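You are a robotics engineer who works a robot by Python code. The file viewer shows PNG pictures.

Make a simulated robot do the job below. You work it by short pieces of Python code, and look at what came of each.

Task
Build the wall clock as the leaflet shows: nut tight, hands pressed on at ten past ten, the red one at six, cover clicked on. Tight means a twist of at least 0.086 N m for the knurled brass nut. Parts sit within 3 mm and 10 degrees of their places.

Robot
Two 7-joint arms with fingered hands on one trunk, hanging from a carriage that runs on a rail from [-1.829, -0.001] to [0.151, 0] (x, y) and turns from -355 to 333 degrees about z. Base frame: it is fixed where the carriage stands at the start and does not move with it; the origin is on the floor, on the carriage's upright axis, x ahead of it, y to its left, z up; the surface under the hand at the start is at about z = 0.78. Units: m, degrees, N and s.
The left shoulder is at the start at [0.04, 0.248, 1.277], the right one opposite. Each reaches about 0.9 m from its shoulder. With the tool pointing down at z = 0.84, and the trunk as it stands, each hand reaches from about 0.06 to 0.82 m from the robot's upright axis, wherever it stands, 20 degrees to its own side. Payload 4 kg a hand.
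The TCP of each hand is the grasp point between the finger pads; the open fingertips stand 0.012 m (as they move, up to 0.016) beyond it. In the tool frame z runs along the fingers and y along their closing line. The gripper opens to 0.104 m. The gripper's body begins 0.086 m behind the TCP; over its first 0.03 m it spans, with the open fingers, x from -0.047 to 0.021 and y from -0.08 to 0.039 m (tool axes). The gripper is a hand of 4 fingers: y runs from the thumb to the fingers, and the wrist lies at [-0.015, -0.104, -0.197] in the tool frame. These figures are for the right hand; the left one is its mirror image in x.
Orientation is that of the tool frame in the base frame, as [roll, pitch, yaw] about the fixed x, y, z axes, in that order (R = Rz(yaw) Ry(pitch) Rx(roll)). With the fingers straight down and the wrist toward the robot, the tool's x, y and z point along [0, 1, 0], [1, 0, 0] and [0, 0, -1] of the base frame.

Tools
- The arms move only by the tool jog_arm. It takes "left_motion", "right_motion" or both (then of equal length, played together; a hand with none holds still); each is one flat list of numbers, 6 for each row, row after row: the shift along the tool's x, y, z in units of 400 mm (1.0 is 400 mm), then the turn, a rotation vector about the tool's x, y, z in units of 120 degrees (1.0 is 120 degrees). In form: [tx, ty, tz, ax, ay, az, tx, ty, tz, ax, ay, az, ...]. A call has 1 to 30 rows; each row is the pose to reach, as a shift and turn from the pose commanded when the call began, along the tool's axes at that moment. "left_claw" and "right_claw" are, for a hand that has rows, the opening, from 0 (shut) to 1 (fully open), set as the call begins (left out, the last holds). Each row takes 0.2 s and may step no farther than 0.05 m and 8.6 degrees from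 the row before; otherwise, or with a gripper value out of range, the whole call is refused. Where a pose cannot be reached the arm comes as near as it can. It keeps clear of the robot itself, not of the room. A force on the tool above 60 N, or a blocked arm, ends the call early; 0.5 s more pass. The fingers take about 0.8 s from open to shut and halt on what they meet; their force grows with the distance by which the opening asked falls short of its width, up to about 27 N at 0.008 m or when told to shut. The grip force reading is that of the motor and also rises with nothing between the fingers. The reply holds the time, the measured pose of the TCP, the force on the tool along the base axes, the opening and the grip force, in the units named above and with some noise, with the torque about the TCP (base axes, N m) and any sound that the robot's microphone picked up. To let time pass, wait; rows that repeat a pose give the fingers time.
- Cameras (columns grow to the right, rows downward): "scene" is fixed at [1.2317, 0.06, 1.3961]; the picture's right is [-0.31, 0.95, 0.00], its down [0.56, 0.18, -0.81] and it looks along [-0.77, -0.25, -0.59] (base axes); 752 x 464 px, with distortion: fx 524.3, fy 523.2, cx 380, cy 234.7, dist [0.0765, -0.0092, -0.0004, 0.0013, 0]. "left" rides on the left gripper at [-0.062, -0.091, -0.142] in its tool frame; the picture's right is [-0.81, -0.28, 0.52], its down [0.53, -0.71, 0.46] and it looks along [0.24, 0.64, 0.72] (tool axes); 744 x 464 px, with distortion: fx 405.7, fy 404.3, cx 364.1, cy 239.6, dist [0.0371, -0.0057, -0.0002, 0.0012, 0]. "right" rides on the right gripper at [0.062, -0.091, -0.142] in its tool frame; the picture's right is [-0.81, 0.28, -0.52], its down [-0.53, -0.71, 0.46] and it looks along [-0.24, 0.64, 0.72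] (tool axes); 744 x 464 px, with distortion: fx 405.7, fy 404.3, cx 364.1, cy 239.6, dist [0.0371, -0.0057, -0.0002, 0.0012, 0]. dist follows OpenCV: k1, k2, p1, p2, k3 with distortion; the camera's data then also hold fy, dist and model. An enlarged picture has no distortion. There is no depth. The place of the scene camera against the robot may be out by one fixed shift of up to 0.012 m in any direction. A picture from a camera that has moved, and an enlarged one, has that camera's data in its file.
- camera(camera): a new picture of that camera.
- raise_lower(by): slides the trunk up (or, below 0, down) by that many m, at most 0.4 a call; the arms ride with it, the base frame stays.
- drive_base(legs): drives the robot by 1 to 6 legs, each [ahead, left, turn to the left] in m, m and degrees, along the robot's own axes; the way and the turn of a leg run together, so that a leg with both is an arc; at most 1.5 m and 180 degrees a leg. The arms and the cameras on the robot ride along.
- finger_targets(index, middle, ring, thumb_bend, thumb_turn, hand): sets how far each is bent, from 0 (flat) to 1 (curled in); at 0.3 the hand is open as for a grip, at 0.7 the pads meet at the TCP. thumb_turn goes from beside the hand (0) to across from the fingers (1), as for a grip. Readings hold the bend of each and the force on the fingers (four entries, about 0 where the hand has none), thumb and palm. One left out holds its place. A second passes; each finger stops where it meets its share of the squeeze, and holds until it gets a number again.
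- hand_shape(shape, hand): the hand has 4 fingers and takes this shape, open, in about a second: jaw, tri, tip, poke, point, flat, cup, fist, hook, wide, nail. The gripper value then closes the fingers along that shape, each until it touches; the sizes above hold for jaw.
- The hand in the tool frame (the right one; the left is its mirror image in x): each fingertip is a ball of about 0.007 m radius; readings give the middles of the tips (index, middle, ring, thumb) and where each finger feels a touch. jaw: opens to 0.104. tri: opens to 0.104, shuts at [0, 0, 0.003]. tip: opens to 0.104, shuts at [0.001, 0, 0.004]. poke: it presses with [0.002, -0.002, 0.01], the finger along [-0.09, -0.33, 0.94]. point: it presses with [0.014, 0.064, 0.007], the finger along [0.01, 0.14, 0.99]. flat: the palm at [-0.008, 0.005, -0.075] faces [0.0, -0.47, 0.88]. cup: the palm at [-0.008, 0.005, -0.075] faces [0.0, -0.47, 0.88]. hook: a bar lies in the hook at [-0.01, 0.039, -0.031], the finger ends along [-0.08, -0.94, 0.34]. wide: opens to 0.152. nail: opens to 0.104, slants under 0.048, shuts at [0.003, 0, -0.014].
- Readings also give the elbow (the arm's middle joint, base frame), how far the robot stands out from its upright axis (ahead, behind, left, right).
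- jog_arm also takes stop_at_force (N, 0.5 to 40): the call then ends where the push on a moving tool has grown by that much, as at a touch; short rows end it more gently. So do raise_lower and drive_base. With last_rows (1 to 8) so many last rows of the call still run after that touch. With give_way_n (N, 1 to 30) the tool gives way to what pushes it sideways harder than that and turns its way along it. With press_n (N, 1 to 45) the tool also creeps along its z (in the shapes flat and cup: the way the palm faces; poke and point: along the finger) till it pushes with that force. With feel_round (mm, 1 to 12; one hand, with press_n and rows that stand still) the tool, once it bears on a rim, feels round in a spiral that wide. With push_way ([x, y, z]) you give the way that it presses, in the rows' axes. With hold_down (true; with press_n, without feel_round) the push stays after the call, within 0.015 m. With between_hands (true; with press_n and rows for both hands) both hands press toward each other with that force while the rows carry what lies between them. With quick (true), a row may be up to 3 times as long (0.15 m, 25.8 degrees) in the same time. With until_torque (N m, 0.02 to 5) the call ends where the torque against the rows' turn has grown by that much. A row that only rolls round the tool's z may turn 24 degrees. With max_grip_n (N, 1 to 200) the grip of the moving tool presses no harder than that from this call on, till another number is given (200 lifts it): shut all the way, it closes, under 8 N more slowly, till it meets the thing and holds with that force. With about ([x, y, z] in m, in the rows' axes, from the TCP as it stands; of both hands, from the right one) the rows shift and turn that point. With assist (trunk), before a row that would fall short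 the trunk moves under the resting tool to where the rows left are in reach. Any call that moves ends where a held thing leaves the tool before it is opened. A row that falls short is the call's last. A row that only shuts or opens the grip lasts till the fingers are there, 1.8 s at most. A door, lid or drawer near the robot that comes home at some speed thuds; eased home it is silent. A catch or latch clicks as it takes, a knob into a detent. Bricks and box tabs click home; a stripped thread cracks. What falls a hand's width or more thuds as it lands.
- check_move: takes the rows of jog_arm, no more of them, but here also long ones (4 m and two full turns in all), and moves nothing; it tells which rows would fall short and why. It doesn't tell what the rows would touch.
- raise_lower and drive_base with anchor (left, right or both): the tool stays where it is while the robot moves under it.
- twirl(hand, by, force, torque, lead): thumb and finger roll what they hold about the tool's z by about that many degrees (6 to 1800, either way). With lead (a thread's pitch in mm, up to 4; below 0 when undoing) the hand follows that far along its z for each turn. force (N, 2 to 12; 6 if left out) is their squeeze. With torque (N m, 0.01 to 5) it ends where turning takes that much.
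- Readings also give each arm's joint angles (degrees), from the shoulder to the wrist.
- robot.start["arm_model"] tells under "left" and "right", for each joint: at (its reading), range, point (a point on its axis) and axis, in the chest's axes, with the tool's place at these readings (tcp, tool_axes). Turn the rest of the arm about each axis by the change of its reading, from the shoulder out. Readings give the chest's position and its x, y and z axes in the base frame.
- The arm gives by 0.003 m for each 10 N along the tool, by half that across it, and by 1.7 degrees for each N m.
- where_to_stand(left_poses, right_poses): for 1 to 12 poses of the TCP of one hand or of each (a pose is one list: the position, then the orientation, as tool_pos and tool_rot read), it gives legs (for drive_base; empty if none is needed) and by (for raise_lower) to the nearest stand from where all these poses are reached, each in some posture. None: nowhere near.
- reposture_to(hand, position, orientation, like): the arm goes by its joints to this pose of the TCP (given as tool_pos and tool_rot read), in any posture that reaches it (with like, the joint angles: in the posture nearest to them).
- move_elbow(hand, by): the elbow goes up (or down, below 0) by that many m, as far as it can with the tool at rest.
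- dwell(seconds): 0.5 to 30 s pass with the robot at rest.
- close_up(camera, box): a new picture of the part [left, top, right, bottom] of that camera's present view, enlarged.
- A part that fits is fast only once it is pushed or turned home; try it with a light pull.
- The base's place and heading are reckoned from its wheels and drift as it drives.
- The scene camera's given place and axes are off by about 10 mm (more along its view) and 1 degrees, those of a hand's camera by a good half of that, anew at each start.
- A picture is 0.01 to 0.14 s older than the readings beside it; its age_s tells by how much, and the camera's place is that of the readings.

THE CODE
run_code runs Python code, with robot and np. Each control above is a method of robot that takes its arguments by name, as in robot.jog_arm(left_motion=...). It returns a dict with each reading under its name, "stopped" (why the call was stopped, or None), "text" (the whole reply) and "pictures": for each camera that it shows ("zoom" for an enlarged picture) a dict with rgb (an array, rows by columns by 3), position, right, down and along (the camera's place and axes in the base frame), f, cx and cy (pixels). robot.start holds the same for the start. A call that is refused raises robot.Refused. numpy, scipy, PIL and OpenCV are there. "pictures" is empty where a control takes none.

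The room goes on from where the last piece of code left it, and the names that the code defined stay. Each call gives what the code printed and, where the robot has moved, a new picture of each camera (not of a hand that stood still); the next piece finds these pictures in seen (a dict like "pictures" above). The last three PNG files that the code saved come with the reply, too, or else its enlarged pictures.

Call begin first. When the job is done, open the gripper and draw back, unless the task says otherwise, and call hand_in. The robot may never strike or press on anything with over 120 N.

Request:
begin()

```text
The code runs in /workdir/runs/start0.
t: 0.0
left_tool_pos: [0.3831, -0.0631, 1.0173]
left_tool_rot: [180.0, 0.0, 90.0]
left_contact_force: [-0.1, -0.5, -0.1]
left_ft_torque: [-0.04, -0.03, 0.02]
left_grip_width: 0.1037
left_finger_force: 0.0
left_shape: jaw
left_bend: [0.3, 0.3, 0.3, 0.3, 0.97]
left_finger forces: [0.0, 0.0, 0.0, 0.0, 0.1, 0.0]
left_fingertips: [[-0.0064, 0.0581, 0.0035], [0.0117, 0.0585, 0.0043], [0.0276, 0.0603, 0.0], [-0.0001, -0.0589, 0.0022]]
left_joint angles: [21.9, -4.2, -55.1, 121.3, -16.2, -115.0, 46.8]
left_elbow: [0.1776, 0.1978, 0.9855]
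right_tool_pos: [0.3439, -0.4473, 1.0678]
right_tool_rot: [180.0, 0.0, 89.9]
right_contact_force: [-0.3, 0.1, -0.4]
right_ft_torque: [0.04, -0.03, 0.02]
right_grip_width: 0.1035
right_finger_force: 0.0
right_shape: jaw
right_bend: [0.3, 0.3, 0.3, 0.3, 0.97]
right_finger forces: [0.1, 0.0, 0.1, 0.0, 0.0, 0.0]
right_fingertips: [[0.006, 0.0569, 0.0031], [-0.0109, 0.0591, 0.0039], [-0.0271, 0.0594, -0.0002], [0.0001, -0.0591, 0.0017]]
right_joint angles: [-18.5, 34.0, 47.0, 139.7, 55.8, -98.3, 2.0]
right_elbow: [-0.0228, -0.4459, 1.0257]
trunk travel left (down, up): [-0.399, 0.364]
robot x, y, heading: [-0.0, -0.0024, -0.3]
stands out: [0.46, 0.103, 0.313, 0.533]
chest position: [0.0015, -0.0002, 1.2774]
chest axes: [[1.0, 0.0, 0.0], [0.0, 1.0, 0.0], [0.0, 0.0, 1.0]]
at 0 s; pictures: scene, right, left
```

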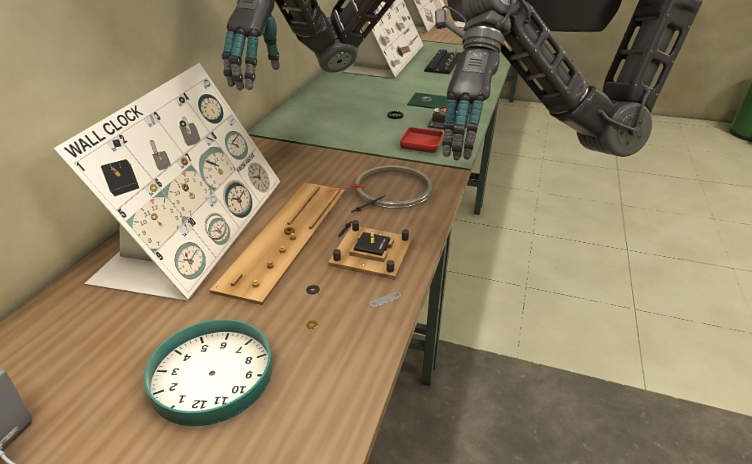

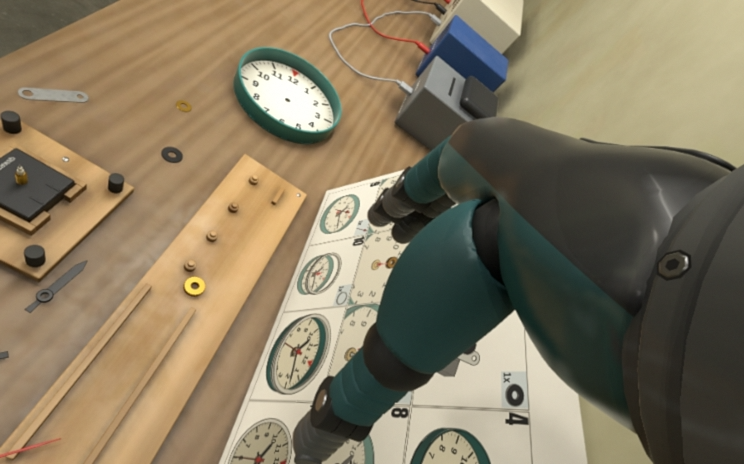

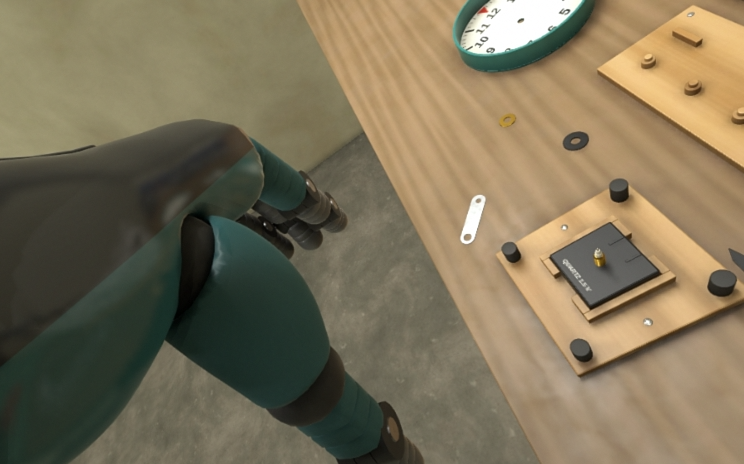

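```python
import time
print(robot.start.keys())
print({k:{kk:vv for kk,vv in v.items() if kk!='rgb'} for k,v in robot.start['pictures'].items()})
print(robot.start['arm_model'])
r=robot.close_up(camera='scene',box=[50,55,290,305])
from PIL import Image
Image.fromarray(r['pictures']['zoom']['rgb']).save('a.png')
print(r['pictures']['zoom']['rgb'].shape)
r=robot.close_up(camera='scene',box=[200,150,450,340])
Image.fromarray(r['pictures']['zoom']['rgb']).save('b.png')
```

```text
dict_keys(['stopped', 'text', 't', 'left_tool_pos', 'left_tool_rot', 'left_contact_force', 'left_ft_torque', 'left_grip_width', 'left_finger_force', 'left_shape', 'left_bend', 'left_finger forces', 'left_fingertips', 'left_joint angles', 'left_elbow', 'right_tool_pos', 'right_tool_rot', 'right_contact_force', 'right_ft_torque', 'right_grip_width', 'right_finger_force', 'right_shape', 'right_bend', 'right_finger forces', 'right_fingertips', 'right_joint angles', 'right_elbow', 'trunk travel left (down, up)', 'robot x, y, heading', 'stands out', 'chest position', 'chest axes', 'pictures', 'arm_model'])
{'scene': {'position': array([1.2317, 0.06  , 1.3961]), 'right': array([-0.3147,  0.9492,  0.    ]), 'down': array([ 0.5578,  0.185 , -0.8091]), 'along': array([-0.768 , -0.2546, -0.5877]), 'f': 524.3, 'cx': 380.0, 'cy': 234.7, 'fy': 523.2, 'dist': array([ 0.0765, -0.0092, -0.0004,  0.0013,  0.    ]), 'model': 'radial', 'age_s': 0.057}, 'right': {'position': array([ 0.2544, -0.3835,  1.2082]), 'right': array([ 0.2742, -0.8102,  0.518 ]), 'down': array([-0.7133, -0.5326, -0.4556]), 'along': array([ 0.645 , -0.2446, -0.7239]), 'f': 405.7, 'cx': 364.1, 'cy': 239.6, 'fy': 404.3, 'dist': array([ 0.0371, -0.0057, -0.0002,  0.0012,  0.    ]), 'model': 'radial', 'age_s': 0.046}, 'left': {'position': array([ 0.293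 , -0.1255,  1.1603]), 'right': array([-0.275 , -0.8101, -0.5178]), 'down': array([-0.7134,  0.533 , -0.455 ]), 'along': array([ 0.6445,  0.2443, -0.7245]), 'f': 405.7, 'cx': 364.1, 'cy': 239.6, 'fy': 404.3, 'dist': array([ 0.0371, -0.0057, -0.0002,  0.0012,  0.    ]), 'model': 'radial', 'age_s': 0.039}}
{'left': {'at': [21.95, -4.21, -55.08, 121.26, -16.24, -114.98, 46.8], 'range': [[-66.0, 170.0], [-23.0, 147.0], [-147.0, 147.0], [2.0, 144.0], [-164.0, 164.0], [-115.0, 115.0], [-172.0, 172.0]], 'point': [[0.04, 0.1765, 0.0], [0.04, 0.2483, 0.0], [0.0763, 0.2411, -0.09], [0.1766, 0.1993, -0.2918], [0.2216, 0.11, -0.2319], [0.2793, -0.048, -0.0621], [0.3124, -0.048, -0.106]], 'axis': [[0.0, -1.0, 0.0], [0.9275, 0.0, 0.3737], [-0.3727, 0.0734, 0.925], [-0.7762, -0.5709, -0.2675], [-0.2413, 0.6609, -0.7106], [-0.5823, -0.6843, -0.4388], [-0.6018, 0.0, 0.7986]], 'slides': [False, False, False, False, False, False, False], 'tcp': [0.3837, -0.063, -0.2593], 'tool_axes': [[0.0003, 1.0, 0.0002], [1.0, -0.0003, 0.0], [0.0, 0.0002, -1.0]]}, 'right': {'at': [-18.45, 33.98, 46.98, 139.71, 55.81, -98.34, 1.99], 'range': [[-66.0, 170.0], [-23.0, 147.0], [-147.0, 147.0], [2.0, 144.0], [-164.0, 164.0], [-115.0, 115.0], [-172.0, 172.0]], 'point': [[0.04, -0.1765, 0.0], [0.04, -0.2483, 0.0], [0.0144, -0.3027, -0.0765], [-0.0213, -0.4483, -0.2499], [0.0707, -0.4697, -0.1816], [0.2386, -0.4615, -0.0116], [0.2717, -0.4615, -0.0555]], 'axis': [[0.0, -1.0, 0.0], [-0.9486, 0.0, 0.3165], [-0.2625, -0.5589, -0.7866], [-0.5728, -0.5658, 0.5931], [0.7024, 0.0343, 0.711], [0.0276, -0.9994, 0.0209], [0.6019, -0.0001, -0.7986]], 'slides': [False, False, False, False, False, False, False], 'tcp': [0.3431, -0.4466, -0.2089], 'tool_axes': [[0.0, 1.0, -0.0001], [1.0, 0.0, 0.0001], [0.0001, -0.0001, -1.0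]]}}
(459, 752, 3)
at 0 s; pictures: a.png, b.png
```

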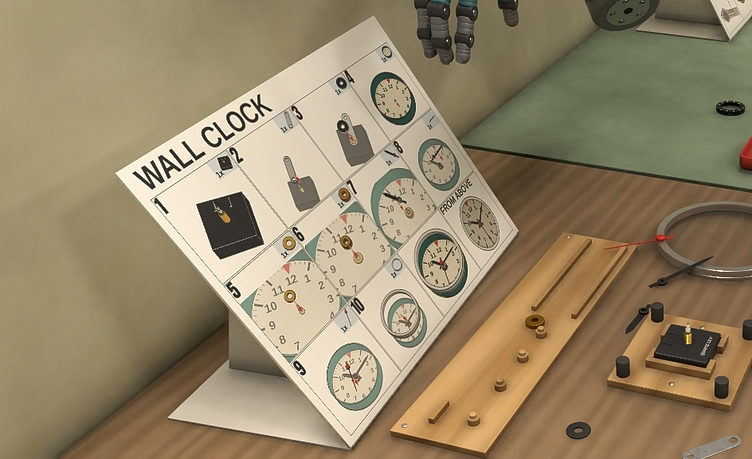

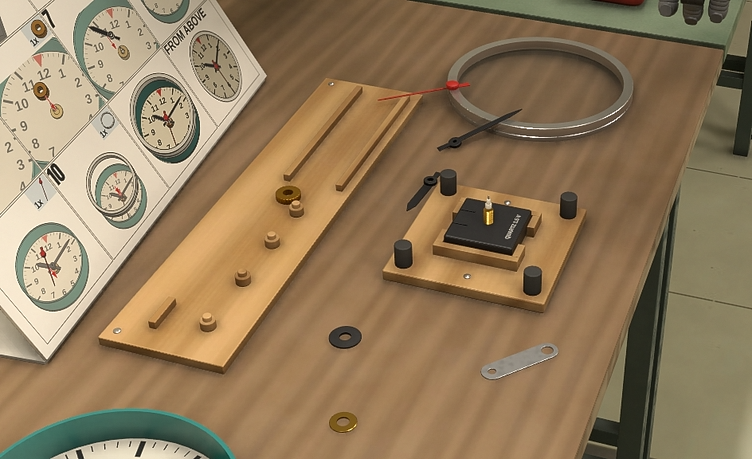

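```python
def cu(cam,box,name=None):
    r=robot.close_up(camera=cam,box=[int(b) for b in box])
    p=r['pictures']['zoom']
    if name: Image.fromarray(p['rgb']).save(name)
    return p
cu('scene',[70,110,200,200],'a.png')
cu('scene',[140,70,270,160],'b.png')
cu('scene',[105,165,235,255],'c.png')
```

```text
at 0 s; pictures: a.png, b.png, c.png
```

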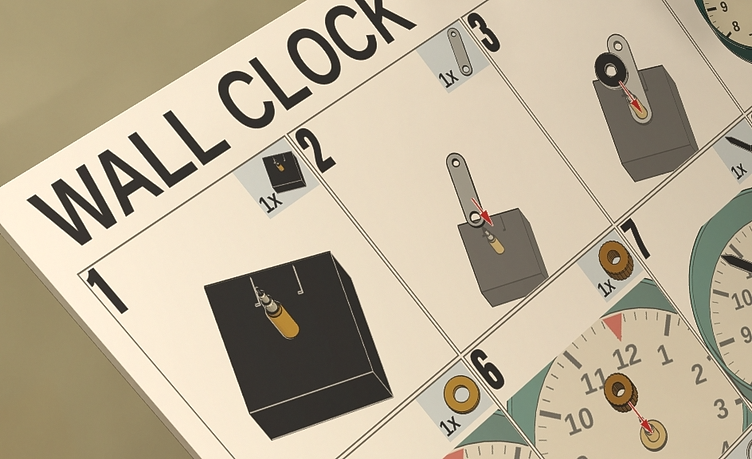

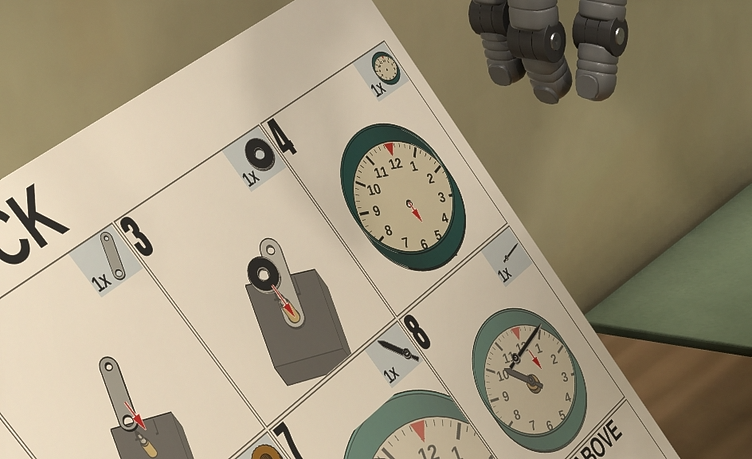

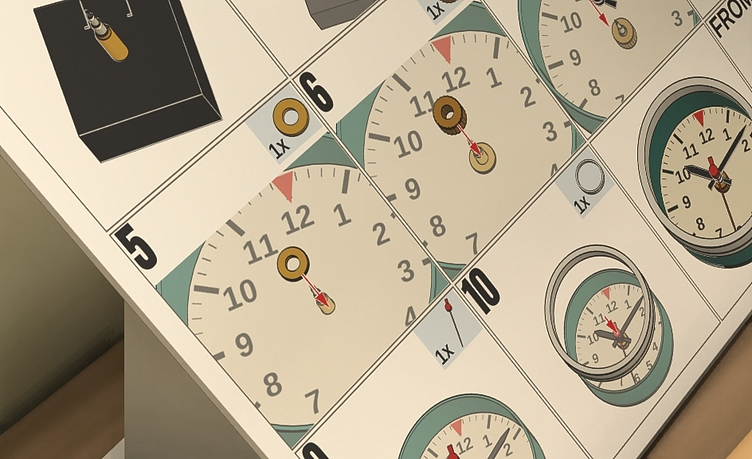

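```python
cu('scene',[175,115,295,205],'a.png')
cu('scene',[150,200,270,290],'b.png')
cu('right',[220,170,480,464],'c.png')
```

```text
at 0 s; pictures: a.png, b.png, c.png
```

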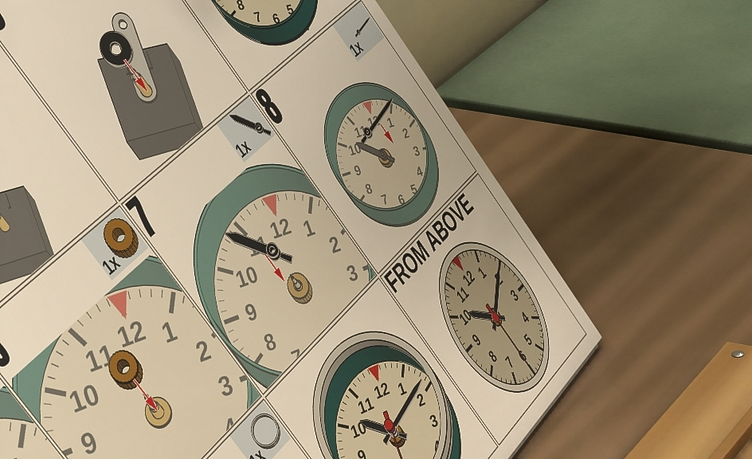

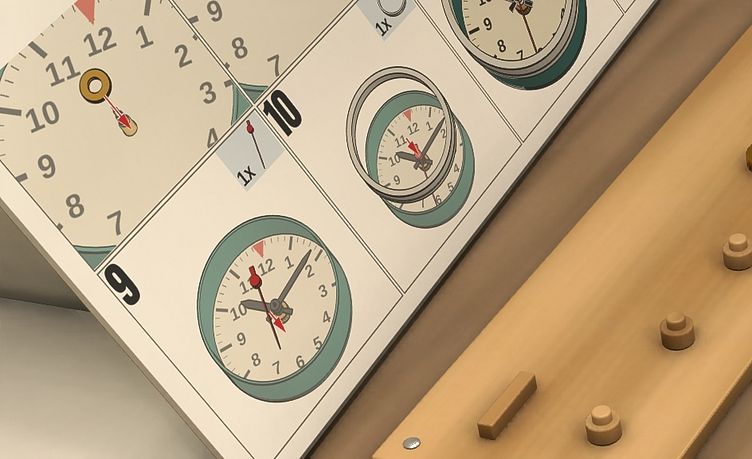

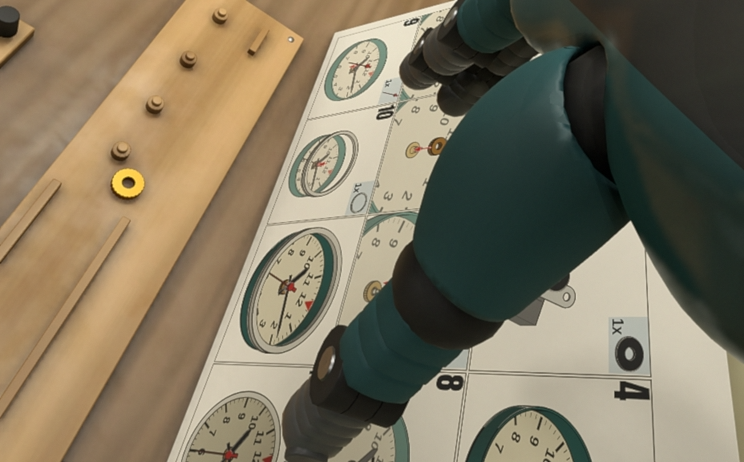

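```python
import cv2
from scipy.spatial.transform import Rotation as Rot
def K_of(p):
    return np.array([[p['f'],0,p['cx']],[0,p.get('fy',p['f']),p['cy']],[0,0,1.]])
def D_of(p):
    d=p.get('dist',None)
    return np.zeros(5) if d is None else np.array(d,float)
def R_of(p):
    R=np.array([p['right'],p['down'],p['along']],float).T
    u,s,vt=np.linalg.svd(R); return u@vt
def ray(p,uv):
    n=cv2.undistortPoints(np.array([[uv]],float),K_of(p),D_of(p))[0,0]
    d=R_of(p)@np.array([n[0],n[1],1.]); return np.array(p['position'],float),d/np.linalg.norm(d)
def onz(p,uv,z):
    o,d=ray(p,uv); return o+d*(z-o[2])/d[2]
def proj(p,X):
    X=np.atleast_2d(np.array(X,float)); c=(X-np.array(p['position']))@R_of(p)
    uv,_=cv2.projectPoints(c,np.zeros(3),np.zeros(3),K_of(p),D_of(p)); uv=uv[:,0]
    return uv[0] if len(uv)==1 else uv
def tri(obs):
    A=np.zeros((3,3));b=np.zeros(3)
    rs=[ray(p,uv) for p,uv in obs]
    for o,d in rs:
        M=np.eye(3)-np.outer(d,d);A+=M;b+=M@o
    X=np.linalg.solve(A,b)
    return X,[float(np.linalg.norm(np.cross(X-o,d))) for o,d in rs]
np.set_printoptions(precision=4,suppress=True)
S=robot.start['pictures']
print('shaft',tri([(S['scene'],(372,236)),(S['left'],(598,251)),(S['right'],(19,168))]))
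print('rubber',tri([(S['scene'],(313,289.5)),(S['left'],(575.5,141)),(S['right'],(172,154.5))]))
print('brass',tri([(S['scene'],(312,324.5)),(S['left'],(507,120)),(S['right'],(184,105))]))
print('dial',tri([(S['scene'],(212,373)),(S['left'],(520.5,20)),(S['right'],(287.5,100))]))
print('nut',tri([(S['scene'],(289,230)),(S['right'],(194.5,286))]))
p=cu('scene',[320,155,445,235],'a.png')
print({k:v for k,v in p.items() if k!='rgb'})
cu('scene',[320,210,420,285],'b.png')
cu('scene',[130,310,290,435],'c.png')
```

```text
shaft (array([ 0.4585, -0.1983,  0.8034]), [0.013658151798150952, 0.004267074825186395, 0.010615056060231417])
rubber (array([ 0.5986, -0.2645,  0.7624]), [0.011310068660915744, 0.0031067190531587244, 0.008486546059704283])
brass (array([ 0.6807, -0.2296,  0.7646]), [0.010805389572908969, 0.00433371999144203, 0.007485496635808914])
dial (array([ 0.8211, -0.3282,  0.7683]), [0.00908296447970748, 0.004121160310481834, 0.009168293018388653])
nut (array([ 0.4575, -0.3801,  0.7726]), [0.011690882867083252, 0.011690882867083151])
{'position': array([1.2317, 0.06  , 1.3961]), 'right': array([-0.3147,  0.9492,  0.    ]), 'down': array([ 0.5578,  0.185 , -0.8091]), 'along': array([-0.768 , -0.2546, -0.5877]), 'f': 3006.9, 'cx': 361.8, 'cy': 456.9, 'age_s': 0.057}
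at 0 s; pictures: a.png, b.png, c.png
```

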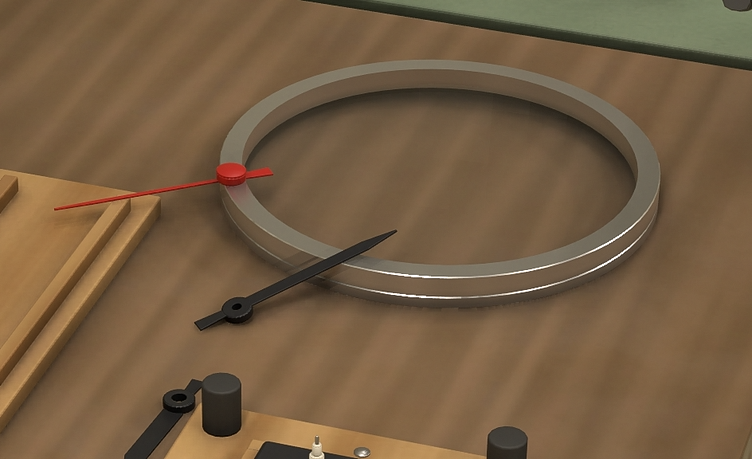

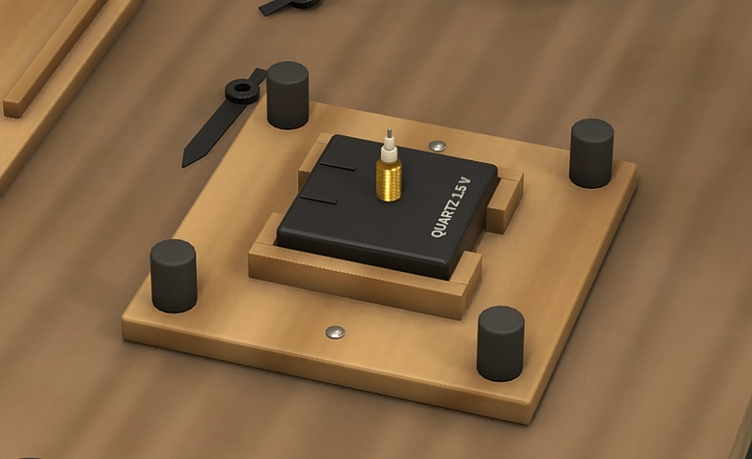

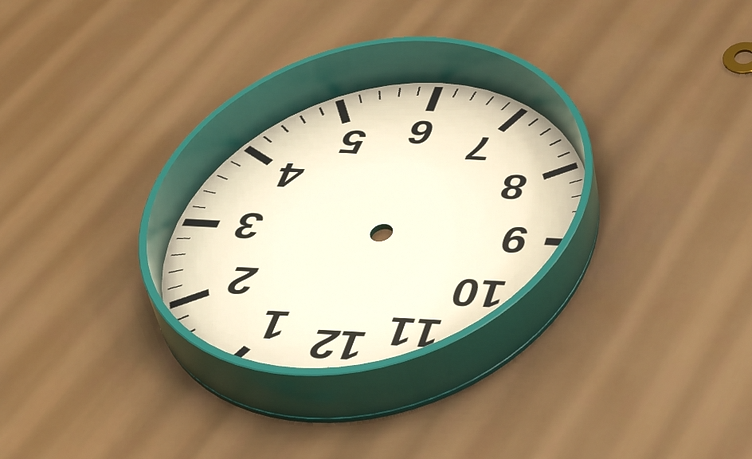

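```python
rs=[robot.dwell(seconds=0.5) for i in range(6)]
for r in rs: print(r['t'],r['right_tool_pos'],r['right_tool_rot'],r['right_contact_force'],r['right_fingertips'][0],r['left_tool_pos'],r['left_tool_rot'])
print(rs[-1]['text'])
sc=S['scene']
for n,uv in dict(leafBL=(188,300),leafBR=(280,183),cover=(393,186),hanger=(385,299),hour=(348,224),minute=(358,209),sec=(358,186),tabA=(366,463),tabB=(470,172),boardA=(210,291),boardB=(262,302),boardC=(345,190),boardD=(305,183)).items():
    print(n,onz(sc,uv,0.77))
```

```text
0.5 [0.3439, -0.4473, 1.0678] [180.0, 0.0, 89.9] [-0.9, -0.3, 0.3] [0.006, 0.0569, 0.0031] [0.3831, -0.0631, 1.0173] [180.0, 0.0, 90.0]
1.0 [0.3439, -0.4473, 1.0678] [180.0, 0.0, 89.9] [0.5, 0.6, -0.1] [0.006, 0.0569, 0.0031] [0.3831, -0.0631, 1.0173] [180.0, 0.0, 90.0]
1.5 [0.3439, -0.4473, 1.0678] [180.0, 0.0, 89.9] [0.3, -0.5, -0.8] [0.006, 0.0569, 0.0031] [0.3831, -0.0631, 1.0173] [180.0, 0.0, 90.0]
2.0 [0.3439, -0.4473, 1.0678] [180.0, 0.0, 89.9] [-0.1, -0.4, -0.4] [0.006, 0.0569, 0.0031] [0.3831, -0.0631, 1.0173] [180.0, 0.0, 90.0]
2.5 [0.3439, -0.4473, 1.0678] [180.0, 0.0, 89.9] [0.0, 0.1, 0.0] [0.006, 0.0569, 0.0031] [0.3831, -0.0631, 1.0173] [180.0, 0.0, 90.0]
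3.1 [0.3439, -0.4473, 1.0678] [180.0, 0.0, 89.9] [-0.6, 0.7, -0.8] [0.006, 0.0569, 0.0031] [0.3831, -0.0631, 1.0173] [180.0, 0.0, 90.0]
t: 3.1
left_tool_pos: [0.3831, -0.0631, 1.0173]
left_tool_rot: [180.0, 0.0, 90.0]
left_contact_force: [0.0, -0.9, -0.2]
left_mean force: [0.2, -0.11, 0.12]
left_ft_torque: [0.0, -0.02, 0.03]
left_grip_width: 0.1037
left_finger_force: 0.1
left_shape: jaw
left_bend: [0.3, 0.3, 0.3, 0.3, 0.97]
left_finger forces: [0.0, 0.0, 0.1, 0.1, 0.0, 0.1]
left_fingertips: [[-0.0064, 0.0581, 0.0035], [0.0117, 0.0585, 0.0043], [0.0276, 0.0603, 0.0], [-0.0001, -0.0589, 0.0022]]
left_joint angles: [21.9, -4.2, -55.1, 121.3, -16.2, -115.0, 46.8]
left_elbow: [0.1776, 0.1978, 0.9855]
right_tool_pos: [0.3439, -0.4473, 1.0678]
right_tool_rot: [180.0, 0.0, 89.9]
right_contact_force: [-0.6, 0.7, -0.8]
right_mean force: [-0.04, -0.61, 0.16]
right_ft_torque: [0.03, -0.04, 0.01]
right_grip_width: 0.1035
right_finger_force: 0.1
right_shape: jaw
right_bend: [0.3, 0.3, 0.3, 0.3, 0.97]
right_finger forces: [0.0, 0.1, 0.0, 0.0, 0.1, 0.1]
right_fingertips: [[0.006, 0.0569, 0.0031], [-0.0109, 0.0591, 0.0039], [-0.0271, 0.0594, -0.0002], [0.0001, -0.0591, 0.0017]]
right_joint angles: [-18.5, 34.0, 47.0, 139.7, 55.8, -98.3, 2.0]
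right_elbow: [-0.0228, -0.4459, 1.0257]
trunk travel left (down, up): [-0.399, 0.364]
robot x, y, heading: [-0.0, -0.0024, -0.3]
stands out: [0.46, 0.103, 0.313, 0.533]
chest position: [0.0015, -0.0002, 1.2774]
chest axes: [[1.0, 0.0, 0.0], [0.0, 1.0, 0.0], [0.0, 0.0, 1.0]]
leafBL [ 0.6992 -0.4645  0.77  ]
leafBR [ 0.2912 -0.4988  0.77  ]
cover [ 0.2205 -0.2434  0.77  ]
hanger [ 0.5915 -0.1431  0.77  ]
hour [ 0.3984 -0.2868  0.77  ]
minute [ 0.338  -0.2868  0.77  ]
sec [ 0.2461 -0.3207  0.77  ]
tabA [ 0.8843 -0.0739  0.77  ]
tabB [ 0.0991 -0.0859  0.77  ]
boardA [ 0.6679 -0.4419  0.77  ]
boardB [ 0.6648 -0.3418  0.77  ]
boardC [ 0.2724 -0.3429  0.77  ]
boardD [ 0.2726 -0.4434  0.77  ]
at 3 s; pictures: scene
```

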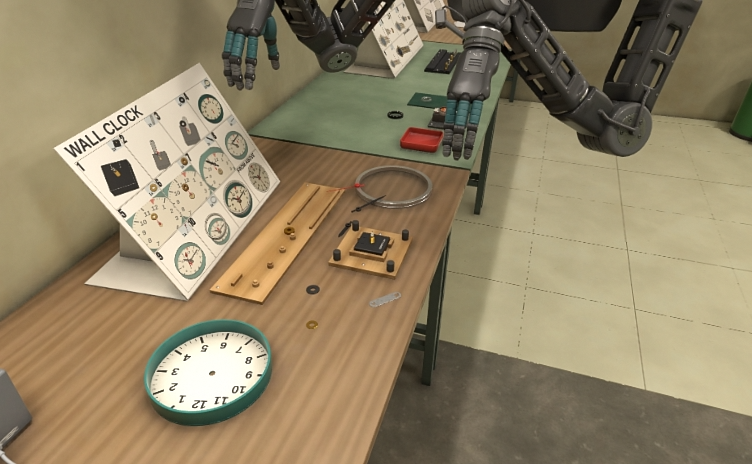

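```python
def onx(p,uv,x):
    o,d=ray(p,uv); return o+d*(x-o[0])/d[0]
print('leaf TL',onx(sc,(55,147),0.71),'TR',onx(sc,(199,63),0.30))
print('wall',onz(sc,(250,137),0.77),onz(sc,(0,320),0.77),onz(sc,(120,228),0.77))
print('cover',[onz(sc,uv,0.785) for uv in [(356,185),(432,187),(393,166),(394,202)]])
print('dial',[onz(sc,uv,0.795) for uv in [(144,375),(272,360),(225,319),(190,412)]])
print('hanger',[onz(sc,uv,0.77) for uv in [(374,304),(396,296)]])
LAST={'r':rs[-1]}
def rd(): return LAST['r']
def upd(r):
    if 'right_tool_pos' in r: LAST['r']=r
    return r
def Rrpy(rpy): return Rot.from_euler('xyz',rpy,degrees=True).as_matrix()
def rpy(R): return Rot.from_matrix(R).as_euler('xyz',degrees=True)
def pose(h,r=None):
    r=r or rd(); return np.array(r[h+'_tool_pos'],float),Rrpy(r[h+'_tool_rot'])
def Rdown(yaw): return Rrpy([180,0,yaw])
AM=robot.start['arm_model']
def fk(h,q):
    m=AM[h]; R=np.eye(3); t=np.zeros(3); pts=[]
    for i in range(7):
        a=np.array(m['axis'][i]);a=a/np.linalg.norm(a); p=np.array(m['point'][i])
        pts.append(R@p+t)
        Ri=Rot.from_rotvec(a*np.radians(q[i]-m['at'][i])).as_matrix()
        t=t+R@(p-Ri@p); R=R@Ri
    return R@np.array(m['tcp'])+t, R@np.array(m['tool_axes']).T, np.array(pts)
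from scipy.optimize import least_squares
def ik(h,p,R,chest,head,q0,w=0.0005):
    Rc=Rot.from_euler('z',head,degrees=True).as_matrix()
    pl=Rc.T@(np.array(p)-np.array(chest)); Rl=Rc.T@R
    rg=np.array(AM[h]['range']); lo=rg[:,0]+3; hi=rg[:,1]-3
    q0=np.clip(q0,lo+.1,hi-.1)
    def f(q):
        a,B,_=fk(h,q); return np.r_[(a-pl)*5,Rot.from_matrix(B@Rl.T).as_rotvec(),w*np.radians(q-q0)]
    s=least_squares(f,q0,bounds=(lo,hi),max_nfev=60)
    a,B,pts=fk(h,s.x)
    return s.x,np.linalg.norm(a-pl),np.degrees(Rot.from_matrix(B@Rl.T).magnitude()),(Rc@pts.T).T+chest
for h in ['right','left']:
  for name,p in dict(jig=(0.46,-0.2,0.81),dial=(0.74,-0.32,0.79),cover=(0.22,-0.24,0.79),nut=(0.46,-0.38,0.78),hanger=(0.59,-0.14,0.77)).items():
    out=[]
    for sgn in (1,-1):
        q=np.array(AM[h]['at']); ok=[]
        for y in np.arange(60,60+sgn*181,sgn*15):
            q,e,ea,pts=ik(h,p,Rdown(y),np.array([0.151,0,1.277]),-30,q)
            if e<0.002 and ea<1: ok.append(int(y))
        out+=ok
    print(h,name,sorted(set(out)))
```

```text
leaf TL [ 0.71   -0.6093  1.0406] TR [ 0.3    -0.6458  1.0346]
wall [ 0.0959 -0.6879  0.77  ] [ 0.8295 -0.7196  0.77  ] [ 0.5582 -0.7208  0.77  ]
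cover [array([ 0.267 , -0.3175,  0.785 ]), array([ 0.2213, -0.151 ,  0.785 ]), array([ 0.1546, -0.264 ,  0.785 ]), array([ 0.3088, -0.214 ,  0.785 ])]
dial [array([ 0.8701, -0.4097,  0.795 ]), array([ 0.7919, -0.252 ,  0.795 ]), array([ 0.7402, -0.3622,  0.795 ]), array([ 0.9024, -0.3126,  0.795 ])]
hanger [array([ 0.6093, -0.1572,  0.77  ]), array([ 0.5782, -0.1272,  0.77  ])]
right jig [-15, 0, 15, 30, 45, 60, 75, 90, 105, 120, 135, 150, 165, 180, 195, 210, 225, 240]
right dial [30, 45, 60, 75, 90, 105, 120]
right cover [-60, -45, -30, -15, 0, 15, 30, 45, 60, 75, 90, 105, 120, 135, 150, 165, 180, 195, 210, 225, 240]
right nut [-45, -30, -15, 0, 15, 30, 45, 60, 75, 90, 105, 120, 135, 150, 165, 180, 195, 210, 225, 240]
right hanger [-15, 0, 15, 30, 45, 60, 75, 90, 105, 120, 135, 150, 165, 180, 195, 210]
left jig [-120, -105, -90, -75, -60, -45, -30, -15, 0, 15, 30, 45, 60, 75, 90, 105, 120, 135]
left dial [0, 15, 30, 45, 60, 75, 90]
left cover [-120, -105, -90, -75, -60, -45, -30, -15, 0, 15, 30, 45, 60, 75, 90, 105]
left nut [-60, -45, -30, -15, 0, 15, 30, 45, 60, 75, 90]
left hanger [-120, -105, -90, -75, -60, -45, -30, -15, 0, 15, 30, 45, 60, 75, 90, 105, 120, 135, 150, 165]
at 3 s; pictures: none, as the robot has not moved
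```

```python
r=upd(robot.drive_base(legs=[[0.145,0,0],[0,0,-30]]))
print(r['text'])
```

```text
t: 6.0
left_tool_pos: [0.4499, -0.2436, 1.0176]
left_tool_rot: [180.0, 0.0, 60.4]
left_contact_force: [0.0, -0.9, 0.0]
left_ft_torque: [0.01, -0.01, 0.01]
left_grip_width: 0.1037
left_finger_force: 0.2
left_shape: jaw
left_bend: [0.3, 0.3, 0.3, 0.3, 0.97]
left_finger forces: [0.0, 0.1, 0.0, 0.0, 0.1, 0.0]
left_fingertips: [[-0.0064, 0.0581, 0.0035], [0.0117, 0.0585, 0.0043], [0.0276, 0.0603, 0.0], [-0.0001, -0.0589, 0.0022]]
left_joint angles: [22.0, -4.2, -55.1, 121.2, -16.3, -115.0, 46.8]
left_elbow: [0.3986, 0.0856, 0.9853]
right_tool_pos: [0.225, -0.5567, 1.0675]
right_tool_rot: [180.0, -0.1, 60.4]
right_contact_force: [0.5, -0.6, -0.4]
right_ft_torque: [-0.02, 0.0, -0.06]
right_grip_width: 0.1038
right_finger_force: 0.0
right_shape: jaw
right_bend: [0.3, 0.3, 0.3, 0.3, 0.97]
right_finger forces: [0.0, 0.0, 0.0, 0.0, 0.0, 0.1]
right_fingertips: [[0.006, 0.0569, 0.0031], [-0.0109, 0.0591, 0.0039], [-0.0271, 0.0594, -0.0002], [0.0001, -0.0591, 0.0017]]
right_joint angles: [-18.5, 34.0, 47.0, 139.7, 55.8, -98.3, 2.0]
right_elbow: [-0.0904, -0.3797, 1.0235]
trunk travel left (down, up): [-0.399, 0.364]
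robot x, y, heading: [0.1522, 0.0014, -29.5]
stands out: [0.46, 0.103, 0.313, 0.533]
chest position: [0.1478, 0.0004, 1.2783]
chest axes: [[0.8693, -0.4942, 0.0001], [0.4942, 0.8693, 0.0001], [-0.0002, 0.0, 1.0]]
at 6 s; pictures: scene, right, left
```

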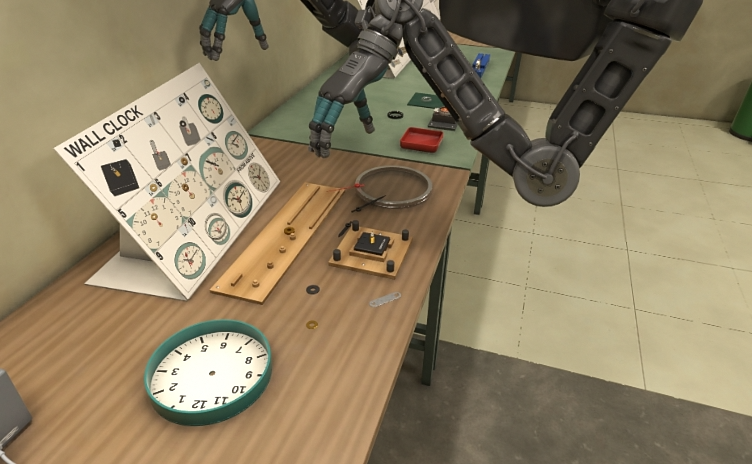

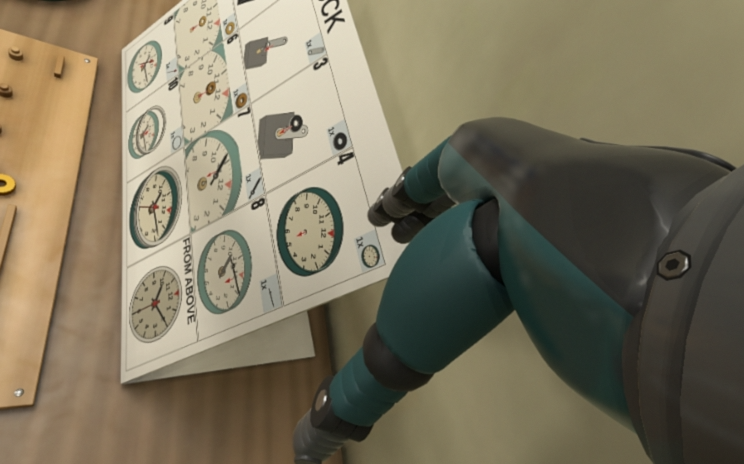

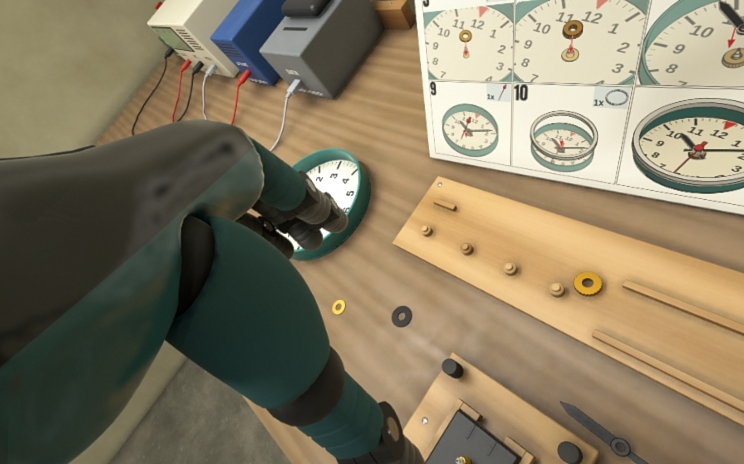

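```python
def mkrows(p0,R0,wps,step=0.035,astep=7.5):
    """wps: list of (p,R) in base frame -> flat rows"""
    rows=[]; pa,Ra=p0,R0
    for pb,Rb in wps:
        pb=np.array(pb,float); rv=Rot.from_matrix(Rb@Ra.T).as_rotvec()
        n=max(1,int(np.ceil(max(np.linalg.norm(pb-pa)/step,np.degrees(np.linalg.norm(rv))/astep))))
        for i in range(1,n+1):
            s=i/n; p=pa+(pb-pa)*s; R=Rot.from_rotvec(rv*s).as_matrix()@Ra
            rows.append(np.r_[R0.T@(p-p0)/0.4,np.degrees(Rot.from_matrix(R0.T@R).as_rotvec())/120])
        pa,Ra=pb,Rb
    return rows
def jog(h,rows,claw=None,**kw):
    a={h+'_motion':[float(x) for x in np.ravel(rows)]}
    if claw is not None: a[h+'_claw']=float(claw)
    r=upd(robot.jog_arm(**a,**kw))
    if r['stopped']: print('STOPPED:',r['stopped'])
    return r
def st(h,r=None):
    r=r or rd()
    print(h,'t',r['t'],'pos',r[h+'_tool_pos'],'rot',r[h+'_tool_rot'],'F',r.get(h+'_mean force',r[h+'_contact_force']),'w',r[h+'_grip_width'],'gf',r[h+'_finger_force'],'ff',r[h+'_finger forces'],'q',r[h+'_joint angles'])
def goto(h,p=None,R=None,claw=None,step=0.035,astep=7.5,via=(),fix=1,**kw):
    p0,R0=pose(h); p=p0 if p is None else np.array(p,float); R=R0 if R is None else R
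    if np.isscalar(R): R=Rdown(R)
    rows=mkrows(p0,R0,list(via)+[(p,R)],step,astep)
    while len(rows)>30:
        assert not via
        r=jog(h,rows[:20],claw,**kw)
        if r['stopped']: return r
        p0,R0=pose(h); rows=mkrows(p0,R0,[(p,R)],step,astep)
    r=jog(h,rows,claw,**kw)
    if r['stopped']: return r
    p1,R1=pose(h); e=np.linalg.norm(p1-p); ea=np.degrees(Rot.from_matrix(R1@R.T).magnitude())
    if e>0.004 or ea>2: print('OFF TARGET',p1-p,ea, r['text'].split('\n')[0:3])
    return r
def shift(h,d,claw=None,step=0.035,hold=0,**kw):
    p0,R0=pose(h); rows=mkrows(p0,R0,[(p0+np.array(d,float),R0)],step)
    rows+= [rows[-1]]*hold
    return jog(h,rows,claw,**kw)
def grip(h,w,n=1,**kw):
    return jog(h,[np.zeros(6)]*n,claw=min(1,max(0,w/0.104)),**kw)
def chk(h,p,R):
    p0,R0=pose(h)
    if np.isscalar(R): R=Rdown(R)
    rows=mkrows(p0,R0,[(p,R)],0.05,8.5)[:30]
    r=robot.check_move(**{h+'_motion':[float(x) for x in np.ravel(rows)]}); print(r['text'])
for h in ['right','left']:
    upd(robot.hand_shape(shape='nail',hand=h))
    r=grip(h,0.024); st(h); print(r[h+'_fingertips'],r[h+'_bend'])
print(r.keys(), r['pictures'].keys())
```

```text
right t 9.1 pos [0.2246, -0.5567, 1.0675] rot [180.0, -0.1, 60.4] F [-0.1, -0.16, 0.03] w 0.0241 gf 0.1 ff [0.0, 0.1, 0.0, 0.0, 0.0, 0.0] q [-18.5, 34.0, 47.0, 139.7, 55.8, -98.3, 2.0]
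[[0.0034, 0.0183, -0.0144], [-0.0092, -0.0035, -0.0469], [-0.0249, -0.0074, -0.0545], [0.0034, -0.0199, -0.0147]] [0.72, 0.93, 0.95, 0.5, 1.0]
left t 12.3 pos [0.4495, -0.2437, 1.0175] rot [180.0, 0.0, 60.3] F [-0.02, 0.0, -0.07] w 0.0238 gf 0.1 ff [0.0, 0.0, 0.0, 0.0, 0.0, 0.0] q [21.9, -4.2, -55.1, 121.3, -16.2, -115.0, 46.8]
[[-0.002, 0.0193, -0.0136], [0.0095, -0.0042, -0.047], [0.0254, -0.0065, -0.0556], [-0.0021, -0.0202, -0.0151]] [0.72, 0.93, 0.95, 0.5, 1.0]
dict_keys(['stopped', 'text', 't', 'left_tool_pos', 'left_tool_rot', 'left_contact_force', 'left_mean force', 'left_ft_torque', 'left_grip_width', 'left_finger_force', 'left_shape', 'left_bend', 'left_finger forces', 'left_fingertips', 'left_joint angles', 'left_elbow', 'right_tool_pos', 'right_tool_rot', 'right_contact_force', 'right_mean force', 'right_ft_torque', 'right_grip_width', 'right_finger_force', 'right_shape', 'right_bend', 'right_finger forces', 'right_fingertips', 'right_joint angles', 'right_elbow', "left joints allow a turn about the tool's z of", 'trunk travel left (down, up)', 'robot x, y, heading', 'stands out', 'chest position', 'chest axes', 'pictures']) dict_keys([])
at 12 s; pictures: scene, right, left
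```

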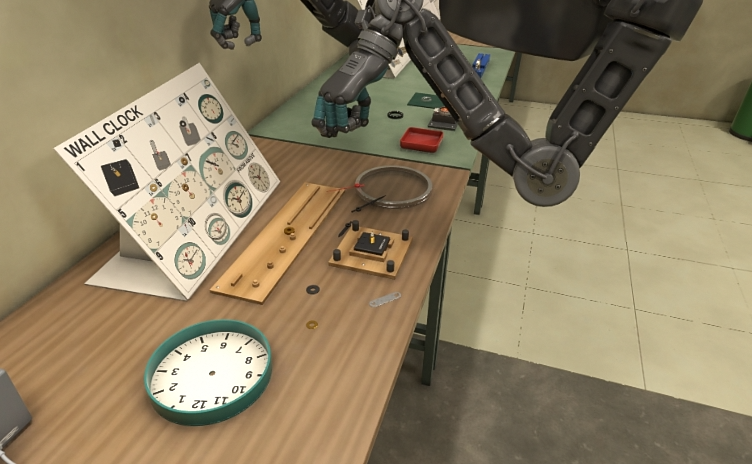

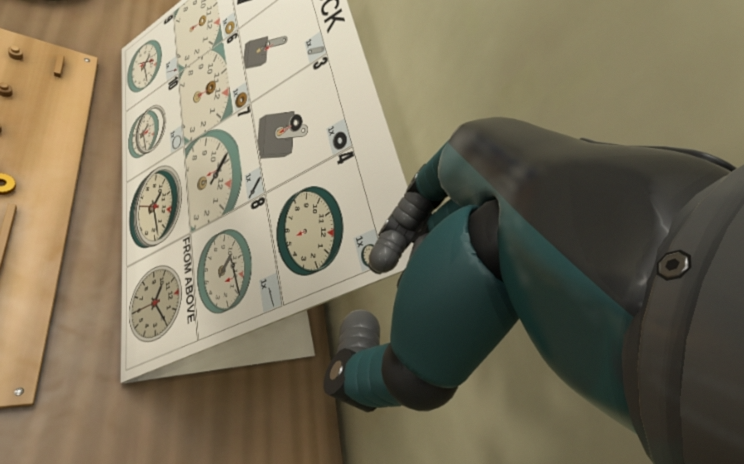

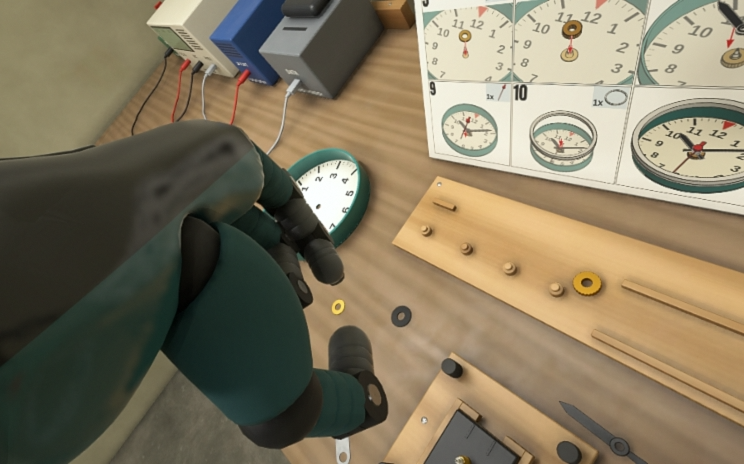

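```python
VIEWS=[]
def snap(h,store=True):
    r=robot.camera(camera=h); p=r['pictures'][h]
    p['hand']=h
    if h!='scene': p['tp'],p['tR']=pose(h)
    if store: VIEWS.append(p)
    return p
def montage(ims,name,cols=2,scale=1.0):
    ims=[cv2.resize(i,None,fx=scale,fy=scale,interpolation=cv2.INTER_AREA) if scale!=1 else i for i in ims]
    H=max(i.shape[0] for i in ims);W=max(i.shape[1] for i in ims)
    rows=(len(ims)+cols-1)//cols
    M=np.zeros((rows*H,cols*W,3),np.uint8)
    for k,i in enumerate(ims):
        M[(k//cols)*H:(k//cols)*H+i.shape[0],(k%cols)*W:(k%cols)*W+i.shape[1]]=i
    Image.fromarray(M).save(name)
r=robot.camera(camera='left'); print(r.keys()); print(r['text'])
ims=[]
for p,y in [((0.48,-0.12,0.95),60),((0.45,-0.10,0.90),90),((0.55,-0.17,0.92),30),((0.60,-0.20,0.92),-10)]:
    goto('left',p,y); upd(robot.dwell(seconds=0.5)); st('left'); ims.append(snap('left')['rgb'])
montage(ims,'a.png')
```

```text
dict_keys(['stopped', 'text', 'taken', 'pictures'])
taken
left t 14.3 pos [0.4811, -0.1231, 0.9519] rot [180.0, 0.0, 59.9] F [-0.24, -0.03, 0.39] w 0.0232 gf 0.1 ff [0.0, 0.0, 0.0, 0.1, 0.0, 0.0] q [7.1, 20.8, -48.9, 138.4, -10.1, -103.4, 48.7]
left t 16.3 pos [0.4491, -0.0996, 0.9004] rot [179.7, 0.1, 90.0] F [0.38, 0.07, 0.1] w 0.0232 gf 0.0 ff [0.0, 0.1, 0.0, 0.0, 0.1, 0.0] q [-3.9, 12.7, -54.2, 131.5, -35.6, -110.7, 69.6]
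left t 19.0 pos [0.55, -0.1689, 0.9169] rot [-179.7, 0.1, 30.0] F [0.12, 0.19, 0.15] w 0.0232 gf 0.1 ff [0.0, 0.0, 0.0, 0.1, 0.1, 0.1] q [12.9, 23.9, -38.4, 123.6, 17.8, -81.1, 18.6]
left t 21.2 pos [0.5985, -0.1991, 0.9213] rot [179.6, 0.0, -9.8] F [0.01, 0.07, 0.21] w 0.0232 gf 0.0 ff [0.0, 0.1, 0.0, 0.0, 0.1, 0.0] q [29.2, 26.1, -38.5, 103.5, 56.3, -75.0, -26.5]
at 21 s; pictures: scene, left, a.png
```

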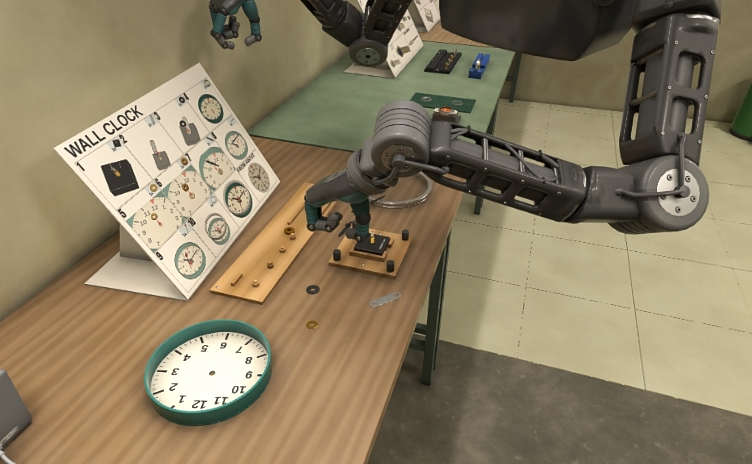

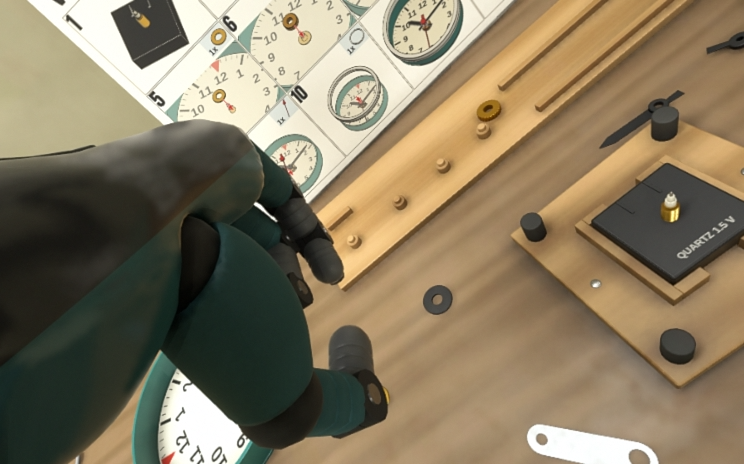

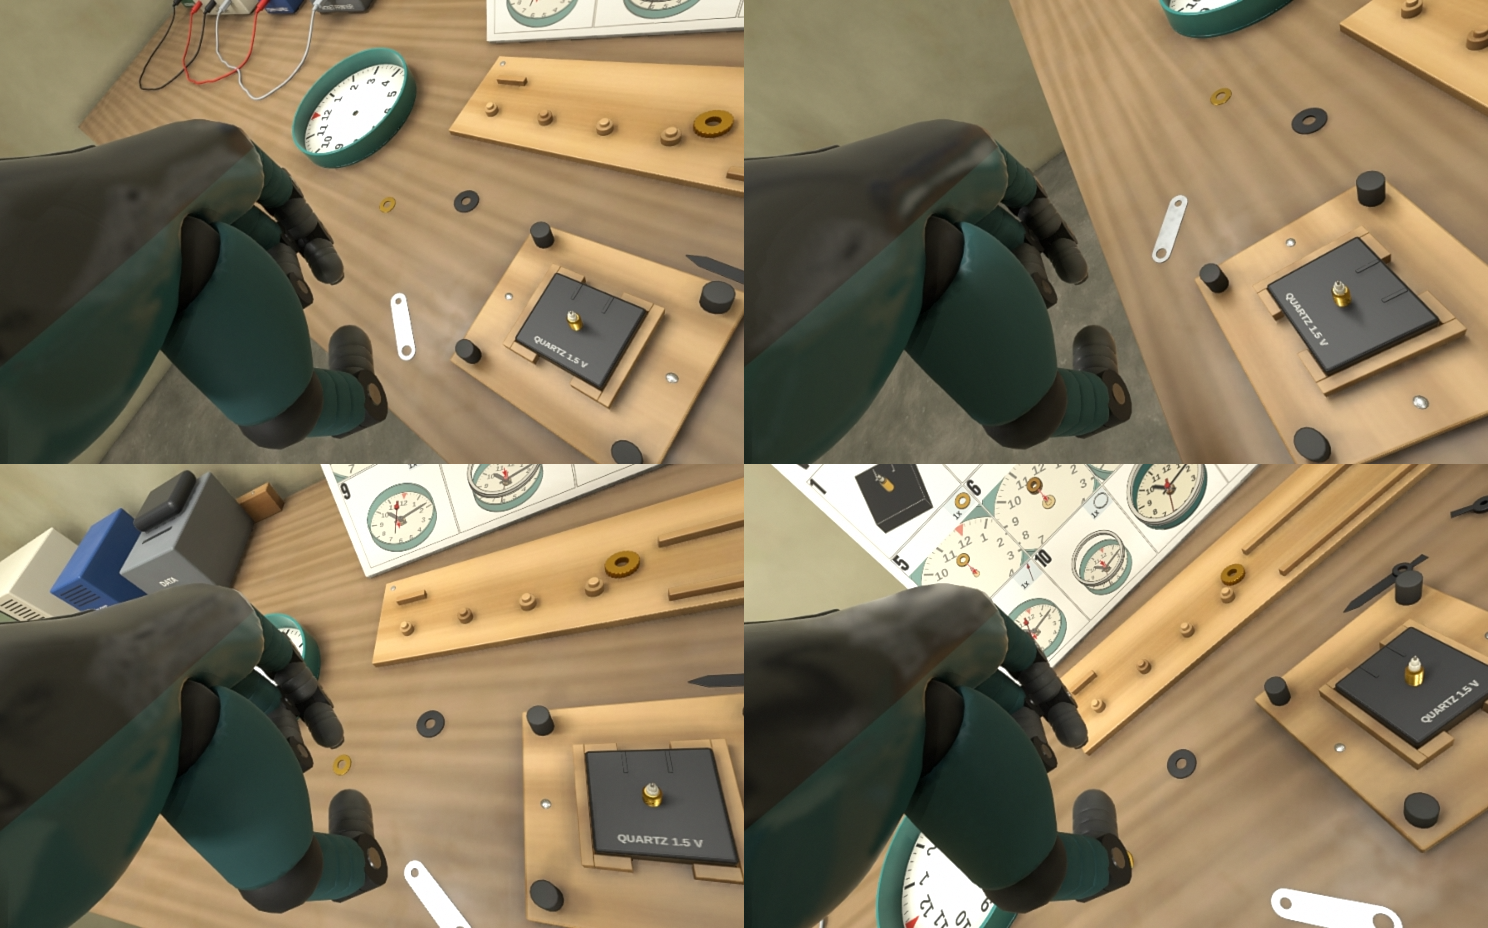

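```python
def Rt(yaw,ax=0,ay=0):
    return Rdown(yaw)@Rot.from_euler('xy',[ax,ay],degrees=True).as_matrix()
ims=[]
for p,R in [((0.57,-0.20,0.93),Rt(0,25,0)),((0.50,-0.22,0.95),Rt(-20,25,-15)),((0.40,-0.22,0.93),Rt(-20,10,15)),((0.33,-0.24,0.92),Rt(-40,0,0)),((0.36,-0.18,0.92),Rt(10,0,0)),((0.48,-0.17,0.90),Rt(20,-15,10))]:
    goto('left',p,R); upd(robot.dwell(seconds=0.5)); st('left'); ims.append(snap('left')['rgb'])
montage(ims,'a.png')
```

```text
left t 22.9 pos [0.5723, -0.201, 0.9301] rot [-154.5, 0.0, -0.1] F [0.1, 0.25, -0.14] w 0.0232 gf 0.1 ff [0.0, 0.1, 0.0, 0.1, 0.0, 0.0] q [41.2, 16.2, -50.2, 97.3, 44.2, -98.9, -5.3]
left t 24.6 pos [0.5, -0.2188, 0.9492] rot [-155.3, 14.7, -20.1] F [0.14, -0.68, -0.1] w 0.0232 gf 0.1 ff [0.0, 0.1, 0.0, 0.1, 0.1, 0.0] q [47.1, 11.7, -55.9, 91.3, 64.4, -101.0, -15.1]
left t 26.5 pos [0.3993, -0.2213, 0.9293] rot [-169.6, -14.7, -19.8] F [0.27, -0.16, 0.05] w 0.0232 gf 0.1 ff [0.0, 0.0, 0.0, 0.0, 0.1, 0.1] q [36.3, 18.7, -71.1, 123.2, 28.2, -86.0, -0.1]
left t 28.3 pos [0.3293, -0.2391, 0.9215] rot [179.7, -0.3, -40.1] F [0.02, -0.01, -0.02] w 0.0232 gf 0.0 ff [0.0, 0.0, 0.0, 0.0, 0.1, 0.0] q [34.7, 17.0, -68.7, 116.4, 53.4, -74.2, -20.2]
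left t 30.7 pos [0.3616, -0.1784, 0.9208] rot [-179.9, 0.0, 9.8] F [0.33, -0.29, 0.38] w 0.0232 gf 0.0 ff [0.0, 0.0, 0.0, 0.0, 0.0, 0.0] q [17.4, 25.1, -65.9, 134.8, 12.1, -82.7, 25.9]
left t 32.4 pos [0.4804, -0.1698, 0.8988] rot [165.1, -10.3, 20.1] F [0.14, 0.09, -0.34] w 0.0232 gf 0.1 ff [0.0, 0.0, 0.0, 0.0, 0.0, 0.0] q [13.2, 38.5, -60.5, 132.1, -3.6, -60.7, 30.9]
at 32 s; pictures: scene, left, a.png
```

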